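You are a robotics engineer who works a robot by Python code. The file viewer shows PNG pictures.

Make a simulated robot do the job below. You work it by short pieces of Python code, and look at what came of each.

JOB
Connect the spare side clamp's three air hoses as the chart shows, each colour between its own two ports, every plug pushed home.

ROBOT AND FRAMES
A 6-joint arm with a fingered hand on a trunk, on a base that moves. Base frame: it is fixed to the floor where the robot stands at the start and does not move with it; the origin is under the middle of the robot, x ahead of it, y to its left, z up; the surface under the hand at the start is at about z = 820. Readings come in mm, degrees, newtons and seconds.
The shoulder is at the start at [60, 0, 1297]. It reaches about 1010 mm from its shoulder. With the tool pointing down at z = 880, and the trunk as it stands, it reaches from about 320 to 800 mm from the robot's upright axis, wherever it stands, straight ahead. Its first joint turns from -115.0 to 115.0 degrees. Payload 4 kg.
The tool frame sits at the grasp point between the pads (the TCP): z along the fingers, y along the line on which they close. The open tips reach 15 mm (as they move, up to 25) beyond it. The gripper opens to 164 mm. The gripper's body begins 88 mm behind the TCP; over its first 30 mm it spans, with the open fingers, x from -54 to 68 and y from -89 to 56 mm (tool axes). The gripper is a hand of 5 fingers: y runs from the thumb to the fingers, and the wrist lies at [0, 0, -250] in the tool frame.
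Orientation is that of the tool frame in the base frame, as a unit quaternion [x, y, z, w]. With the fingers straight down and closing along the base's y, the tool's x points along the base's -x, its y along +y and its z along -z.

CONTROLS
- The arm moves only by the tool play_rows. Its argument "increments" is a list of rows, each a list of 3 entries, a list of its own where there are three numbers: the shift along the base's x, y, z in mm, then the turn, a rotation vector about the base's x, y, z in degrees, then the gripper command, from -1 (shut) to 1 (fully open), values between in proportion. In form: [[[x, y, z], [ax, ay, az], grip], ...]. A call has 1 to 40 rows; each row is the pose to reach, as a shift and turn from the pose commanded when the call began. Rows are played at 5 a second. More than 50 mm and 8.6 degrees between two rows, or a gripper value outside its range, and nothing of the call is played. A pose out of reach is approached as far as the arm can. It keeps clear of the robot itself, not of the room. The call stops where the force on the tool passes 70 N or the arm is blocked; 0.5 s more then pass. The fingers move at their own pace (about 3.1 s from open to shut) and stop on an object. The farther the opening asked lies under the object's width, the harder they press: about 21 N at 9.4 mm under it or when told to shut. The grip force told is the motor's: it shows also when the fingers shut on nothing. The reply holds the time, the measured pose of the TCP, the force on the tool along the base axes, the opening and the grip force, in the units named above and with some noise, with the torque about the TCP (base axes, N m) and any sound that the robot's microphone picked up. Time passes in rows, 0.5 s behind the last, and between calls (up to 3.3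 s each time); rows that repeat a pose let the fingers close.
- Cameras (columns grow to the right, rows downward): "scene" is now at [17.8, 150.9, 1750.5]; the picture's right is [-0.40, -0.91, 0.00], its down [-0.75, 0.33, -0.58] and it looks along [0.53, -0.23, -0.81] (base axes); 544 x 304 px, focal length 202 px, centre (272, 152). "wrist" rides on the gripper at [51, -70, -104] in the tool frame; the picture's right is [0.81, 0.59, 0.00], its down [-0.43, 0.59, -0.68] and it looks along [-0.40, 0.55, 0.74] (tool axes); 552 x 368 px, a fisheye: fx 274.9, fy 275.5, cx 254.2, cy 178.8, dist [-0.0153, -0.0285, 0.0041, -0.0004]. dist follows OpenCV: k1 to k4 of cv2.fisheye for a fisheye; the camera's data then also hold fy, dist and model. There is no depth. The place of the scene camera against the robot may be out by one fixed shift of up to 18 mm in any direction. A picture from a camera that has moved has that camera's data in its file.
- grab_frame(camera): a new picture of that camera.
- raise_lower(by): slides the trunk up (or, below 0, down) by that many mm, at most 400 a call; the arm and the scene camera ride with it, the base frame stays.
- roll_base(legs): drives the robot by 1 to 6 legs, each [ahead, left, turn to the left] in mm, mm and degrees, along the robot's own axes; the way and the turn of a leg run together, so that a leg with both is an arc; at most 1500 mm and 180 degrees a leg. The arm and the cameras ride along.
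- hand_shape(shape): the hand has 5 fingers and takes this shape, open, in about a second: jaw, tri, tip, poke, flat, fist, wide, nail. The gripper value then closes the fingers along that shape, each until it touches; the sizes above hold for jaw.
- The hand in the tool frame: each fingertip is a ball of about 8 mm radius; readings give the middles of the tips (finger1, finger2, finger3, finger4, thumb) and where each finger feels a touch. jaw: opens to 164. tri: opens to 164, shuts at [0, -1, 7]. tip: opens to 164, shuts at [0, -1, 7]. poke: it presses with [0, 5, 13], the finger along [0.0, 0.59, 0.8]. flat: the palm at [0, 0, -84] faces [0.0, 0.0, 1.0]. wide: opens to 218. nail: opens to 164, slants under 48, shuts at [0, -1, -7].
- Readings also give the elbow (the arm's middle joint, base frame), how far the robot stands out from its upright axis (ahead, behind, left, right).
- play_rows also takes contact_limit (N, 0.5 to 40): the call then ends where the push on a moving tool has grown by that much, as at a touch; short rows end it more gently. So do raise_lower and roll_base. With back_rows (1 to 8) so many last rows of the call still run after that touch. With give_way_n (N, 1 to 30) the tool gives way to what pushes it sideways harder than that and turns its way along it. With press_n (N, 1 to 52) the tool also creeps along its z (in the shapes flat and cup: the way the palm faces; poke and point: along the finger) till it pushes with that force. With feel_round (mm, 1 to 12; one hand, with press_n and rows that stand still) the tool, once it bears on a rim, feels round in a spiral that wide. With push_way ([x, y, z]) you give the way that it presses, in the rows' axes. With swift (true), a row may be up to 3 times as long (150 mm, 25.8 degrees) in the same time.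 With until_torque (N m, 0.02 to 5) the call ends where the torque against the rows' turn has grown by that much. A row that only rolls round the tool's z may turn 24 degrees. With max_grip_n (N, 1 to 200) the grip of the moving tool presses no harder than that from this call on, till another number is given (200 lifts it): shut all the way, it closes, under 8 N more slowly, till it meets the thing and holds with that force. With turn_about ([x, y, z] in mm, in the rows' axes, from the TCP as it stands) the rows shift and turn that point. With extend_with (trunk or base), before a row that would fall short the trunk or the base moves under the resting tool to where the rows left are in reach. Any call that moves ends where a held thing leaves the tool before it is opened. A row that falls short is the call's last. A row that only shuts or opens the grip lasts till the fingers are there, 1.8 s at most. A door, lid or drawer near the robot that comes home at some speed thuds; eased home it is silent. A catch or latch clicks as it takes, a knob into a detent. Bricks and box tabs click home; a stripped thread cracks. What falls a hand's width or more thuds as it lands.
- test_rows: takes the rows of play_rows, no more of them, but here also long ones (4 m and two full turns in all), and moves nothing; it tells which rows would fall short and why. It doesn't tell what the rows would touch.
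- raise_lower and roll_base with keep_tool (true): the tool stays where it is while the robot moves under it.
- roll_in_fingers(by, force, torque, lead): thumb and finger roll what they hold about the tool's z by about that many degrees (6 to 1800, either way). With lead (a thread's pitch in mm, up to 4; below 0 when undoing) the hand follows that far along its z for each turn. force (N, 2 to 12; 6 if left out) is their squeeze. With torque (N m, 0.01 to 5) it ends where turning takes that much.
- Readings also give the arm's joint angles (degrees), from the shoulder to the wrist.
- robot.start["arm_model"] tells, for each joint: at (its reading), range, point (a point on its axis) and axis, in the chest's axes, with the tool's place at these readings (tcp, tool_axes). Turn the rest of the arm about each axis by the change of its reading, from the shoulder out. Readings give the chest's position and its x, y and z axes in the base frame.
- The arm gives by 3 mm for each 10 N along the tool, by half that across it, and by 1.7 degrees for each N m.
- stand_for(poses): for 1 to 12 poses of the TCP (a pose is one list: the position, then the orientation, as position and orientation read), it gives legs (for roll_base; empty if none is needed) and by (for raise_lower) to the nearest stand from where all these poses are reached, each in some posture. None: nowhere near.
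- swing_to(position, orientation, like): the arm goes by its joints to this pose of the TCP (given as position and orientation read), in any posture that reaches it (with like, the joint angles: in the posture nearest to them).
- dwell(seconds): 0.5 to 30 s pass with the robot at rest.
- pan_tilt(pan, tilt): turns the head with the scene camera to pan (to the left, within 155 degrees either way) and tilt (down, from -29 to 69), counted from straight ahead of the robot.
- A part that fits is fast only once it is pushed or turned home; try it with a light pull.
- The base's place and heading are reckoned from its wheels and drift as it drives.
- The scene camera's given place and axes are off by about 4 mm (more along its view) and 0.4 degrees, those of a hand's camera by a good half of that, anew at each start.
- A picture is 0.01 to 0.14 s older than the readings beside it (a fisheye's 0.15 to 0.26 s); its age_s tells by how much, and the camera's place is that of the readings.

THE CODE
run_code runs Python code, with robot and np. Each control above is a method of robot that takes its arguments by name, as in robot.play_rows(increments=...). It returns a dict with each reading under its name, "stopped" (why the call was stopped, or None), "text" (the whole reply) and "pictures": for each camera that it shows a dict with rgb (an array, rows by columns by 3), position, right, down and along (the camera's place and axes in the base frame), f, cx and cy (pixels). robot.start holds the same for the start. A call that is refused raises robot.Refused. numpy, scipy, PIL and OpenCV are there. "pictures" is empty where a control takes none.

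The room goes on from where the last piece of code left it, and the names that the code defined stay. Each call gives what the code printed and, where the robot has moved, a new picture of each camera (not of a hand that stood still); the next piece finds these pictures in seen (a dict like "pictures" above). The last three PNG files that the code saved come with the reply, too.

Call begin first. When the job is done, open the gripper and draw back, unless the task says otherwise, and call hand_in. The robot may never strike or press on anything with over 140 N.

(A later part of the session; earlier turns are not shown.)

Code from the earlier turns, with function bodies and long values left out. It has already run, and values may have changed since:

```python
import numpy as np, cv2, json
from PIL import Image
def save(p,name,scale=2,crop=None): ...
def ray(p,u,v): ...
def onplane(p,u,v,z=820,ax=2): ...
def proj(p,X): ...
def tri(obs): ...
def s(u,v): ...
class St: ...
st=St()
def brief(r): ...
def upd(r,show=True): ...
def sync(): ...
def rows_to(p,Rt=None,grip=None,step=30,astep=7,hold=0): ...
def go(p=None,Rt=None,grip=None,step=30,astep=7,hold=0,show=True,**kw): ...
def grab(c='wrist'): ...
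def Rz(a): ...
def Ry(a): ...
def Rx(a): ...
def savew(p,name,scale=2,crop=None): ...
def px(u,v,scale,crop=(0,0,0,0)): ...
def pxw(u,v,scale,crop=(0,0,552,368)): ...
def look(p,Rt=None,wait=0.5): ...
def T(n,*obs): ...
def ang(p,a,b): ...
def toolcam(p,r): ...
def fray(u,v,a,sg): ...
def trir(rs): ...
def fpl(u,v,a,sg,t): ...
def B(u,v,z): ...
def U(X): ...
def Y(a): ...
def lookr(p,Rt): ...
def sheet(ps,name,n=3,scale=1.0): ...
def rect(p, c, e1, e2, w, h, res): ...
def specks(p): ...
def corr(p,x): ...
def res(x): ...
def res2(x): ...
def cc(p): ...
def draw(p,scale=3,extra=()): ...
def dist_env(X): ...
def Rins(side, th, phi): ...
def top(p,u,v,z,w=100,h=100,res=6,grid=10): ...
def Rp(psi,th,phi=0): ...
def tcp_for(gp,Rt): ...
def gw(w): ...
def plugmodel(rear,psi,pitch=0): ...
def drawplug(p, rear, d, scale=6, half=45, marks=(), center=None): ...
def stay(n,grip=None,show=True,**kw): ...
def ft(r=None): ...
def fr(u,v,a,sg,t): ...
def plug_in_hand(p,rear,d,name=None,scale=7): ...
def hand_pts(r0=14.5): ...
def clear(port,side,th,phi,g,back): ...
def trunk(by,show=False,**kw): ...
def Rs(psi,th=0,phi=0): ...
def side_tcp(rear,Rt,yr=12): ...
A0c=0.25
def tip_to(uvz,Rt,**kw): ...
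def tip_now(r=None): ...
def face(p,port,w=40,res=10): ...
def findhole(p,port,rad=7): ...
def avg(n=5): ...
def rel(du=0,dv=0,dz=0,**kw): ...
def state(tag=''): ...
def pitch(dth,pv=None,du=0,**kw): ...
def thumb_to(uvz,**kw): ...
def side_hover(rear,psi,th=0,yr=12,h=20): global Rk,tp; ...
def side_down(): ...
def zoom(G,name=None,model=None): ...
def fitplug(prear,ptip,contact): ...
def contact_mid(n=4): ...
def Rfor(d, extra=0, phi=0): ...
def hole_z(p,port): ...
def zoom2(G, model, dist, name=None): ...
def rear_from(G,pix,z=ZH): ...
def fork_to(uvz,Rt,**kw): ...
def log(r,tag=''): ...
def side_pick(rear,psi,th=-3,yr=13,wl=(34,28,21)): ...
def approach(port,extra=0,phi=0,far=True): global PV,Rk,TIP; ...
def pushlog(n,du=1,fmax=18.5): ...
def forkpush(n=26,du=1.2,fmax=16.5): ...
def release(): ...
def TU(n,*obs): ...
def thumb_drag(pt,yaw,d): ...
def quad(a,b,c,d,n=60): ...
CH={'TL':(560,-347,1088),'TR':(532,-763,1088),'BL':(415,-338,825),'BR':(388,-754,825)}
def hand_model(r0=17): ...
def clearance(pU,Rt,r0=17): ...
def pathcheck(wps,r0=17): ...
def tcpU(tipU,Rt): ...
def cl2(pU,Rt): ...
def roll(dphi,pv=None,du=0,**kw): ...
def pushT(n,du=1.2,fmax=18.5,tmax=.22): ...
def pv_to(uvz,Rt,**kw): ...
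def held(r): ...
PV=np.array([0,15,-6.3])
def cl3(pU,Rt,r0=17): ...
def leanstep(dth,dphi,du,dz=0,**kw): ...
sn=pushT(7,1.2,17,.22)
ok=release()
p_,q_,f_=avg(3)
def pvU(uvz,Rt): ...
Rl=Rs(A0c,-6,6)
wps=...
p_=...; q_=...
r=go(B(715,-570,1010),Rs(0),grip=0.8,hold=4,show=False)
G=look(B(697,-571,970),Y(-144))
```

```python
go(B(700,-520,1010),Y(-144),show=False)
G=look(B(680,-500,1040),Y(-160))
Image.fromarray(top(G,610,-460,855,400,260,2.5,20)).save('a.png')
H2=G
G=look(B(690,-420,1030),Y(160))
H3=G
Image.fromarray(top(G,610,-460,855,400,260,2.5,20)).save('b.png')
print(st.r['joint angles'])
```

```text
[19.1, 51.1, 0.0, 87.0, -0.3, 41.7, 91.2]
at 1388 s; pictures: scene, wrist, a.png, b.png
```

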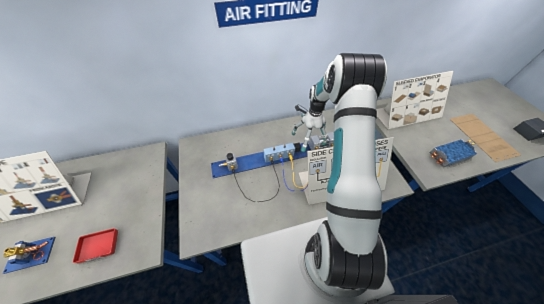

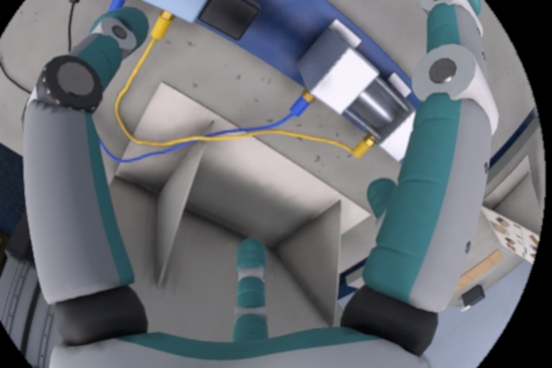

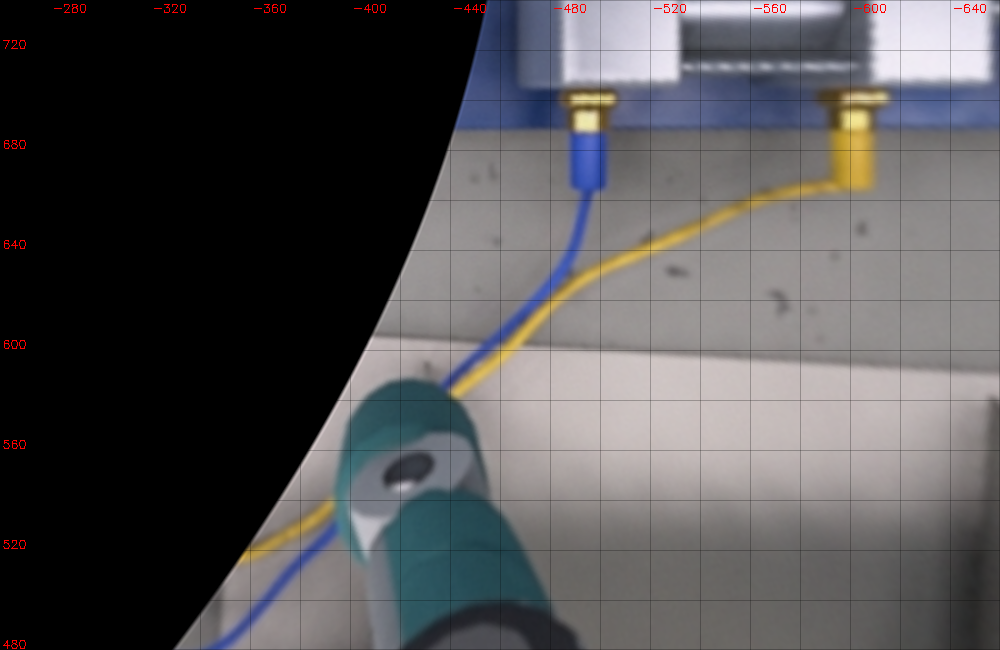

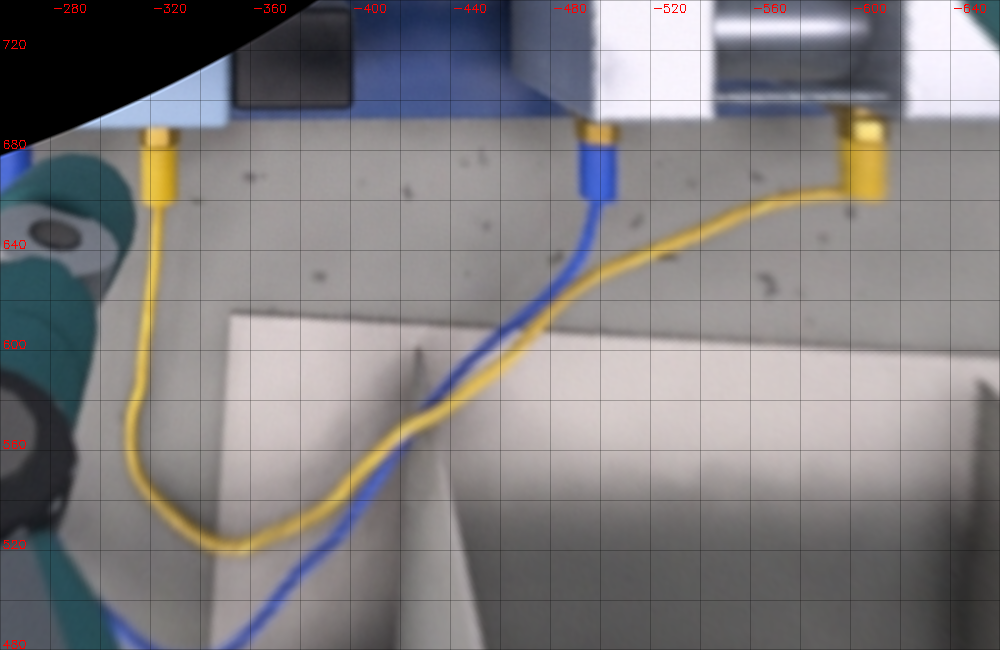

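```python
ims=[]
go(B(700,-480,1010),Y(-144),show=False)
for name,(u_,v_) in [('PULL',(699,-591)),('PUSH',(698.5,-492)),('B',(697.5,-326.5)),('A',(697,-271.5)),('P',(696.5,-216.5)),('AIR',(696,-1.5))]:
    go(B(u_-1,v_+20,1000),Y(-144),show=False)
    G=look(B(u_-1,v_+20,972),Y(-144))
    im=top(G,u_-12,v_,870.5,32,52,10,5);cv2.putText(im,name,(100,505),0,.9,(255,255,255),2);ims.append(im)
    go(B(u_-1,v_+20,1000),Y(-144),show=False)
Image.fromarray(np.vstack([np.hstack(ims[::-1][:3]),np.hstack(ims[::-1][3:])])).save('a.png')
```

```text
at 1410 s; pictures: scene, wrist, a.png
```

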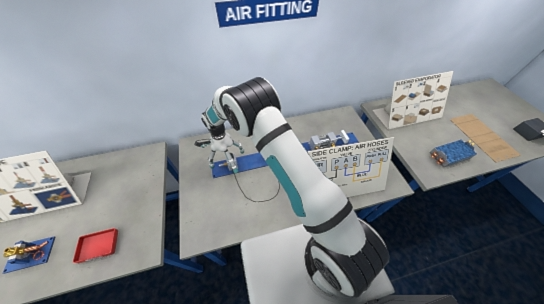

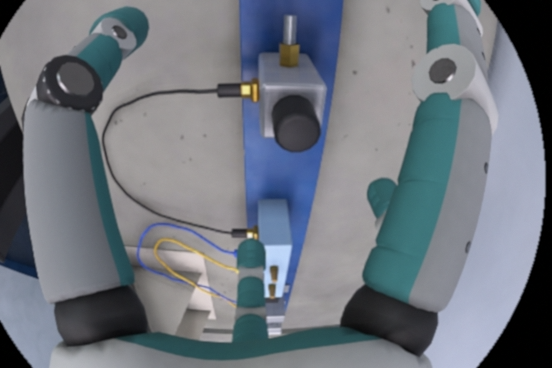

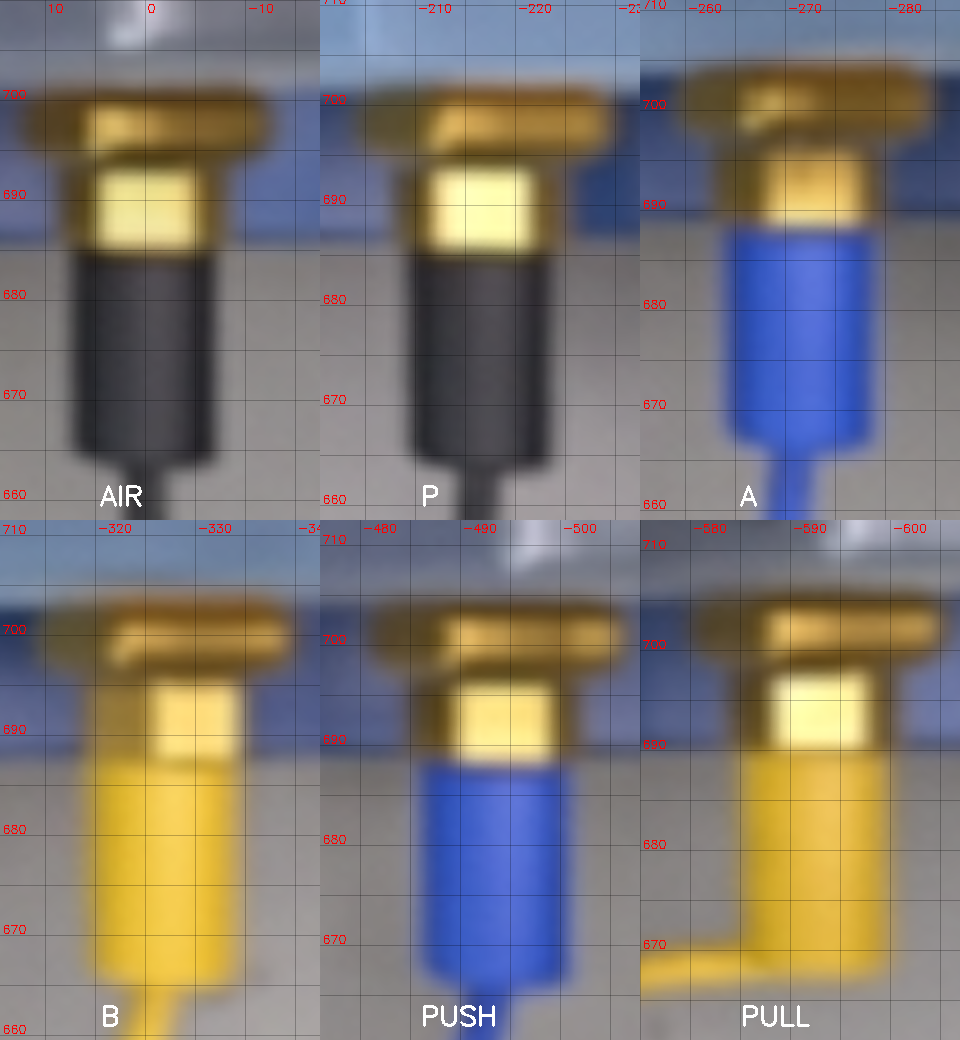

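```python
go(B(600,40,1120),Y(-130),grip=1,show=False)
r=go(B(430,120,1180),Y(-100),hold=3,show=False);brief(r)
r=robot.dwell(seconds=5)
S=robot.grab_frame(camera='scene')['pictures']['scene']
Image.fromarray(cv2.resize(S['rgb'][110:230,195:410],None,fx=6,fy=6,interpolation=cv2.INTER_CUBIC)).save('a.png')
print(r.get('heard'),r.get('touch'))
print([np.round(proj(S,B(*CH[k])),1) for k in('TL','TR')])
```

```text
time:1413.3 | position:[441.8, 68.6, 1181.6] | orientation:[0.802, 0.598, 0.001, 0.004] | force:[0.1, -0.4, 0.1] | torque:[-0.03, 0.06, 0.03] | gripper_width:163.9 | finger_force:0.0 | stopped:None
None None
[array([306.9, 147.5]), array([392.2, 134. ])]
at 1418 s; pictures: scene, wrist, a.png
```

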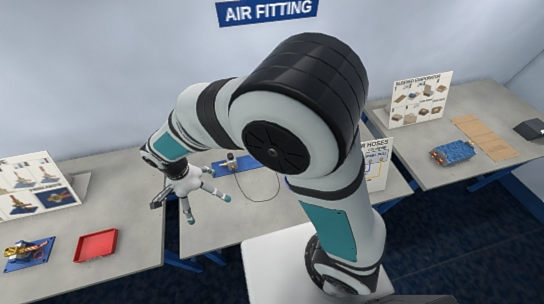

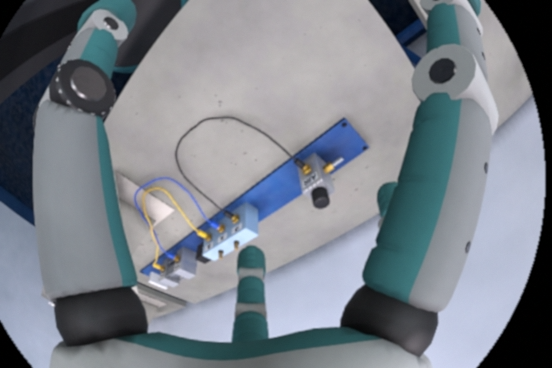

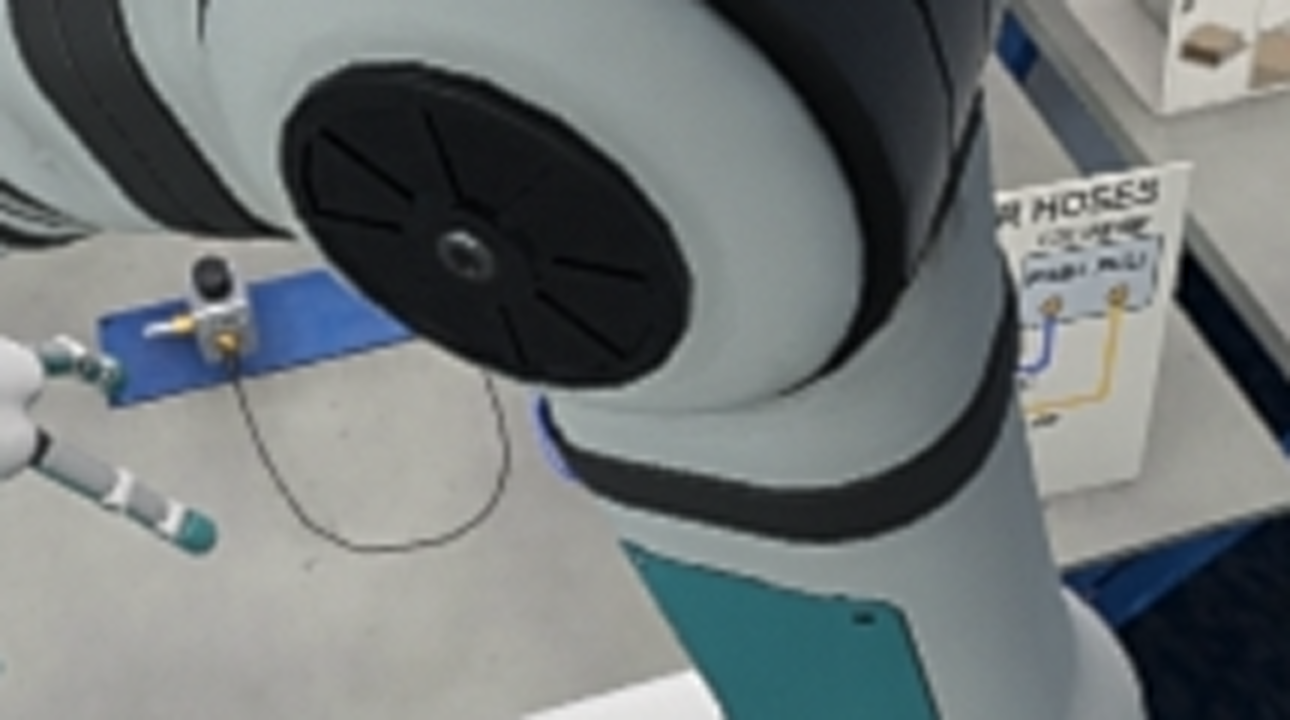

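Request:
hand_in()

```text
Handed in.
```

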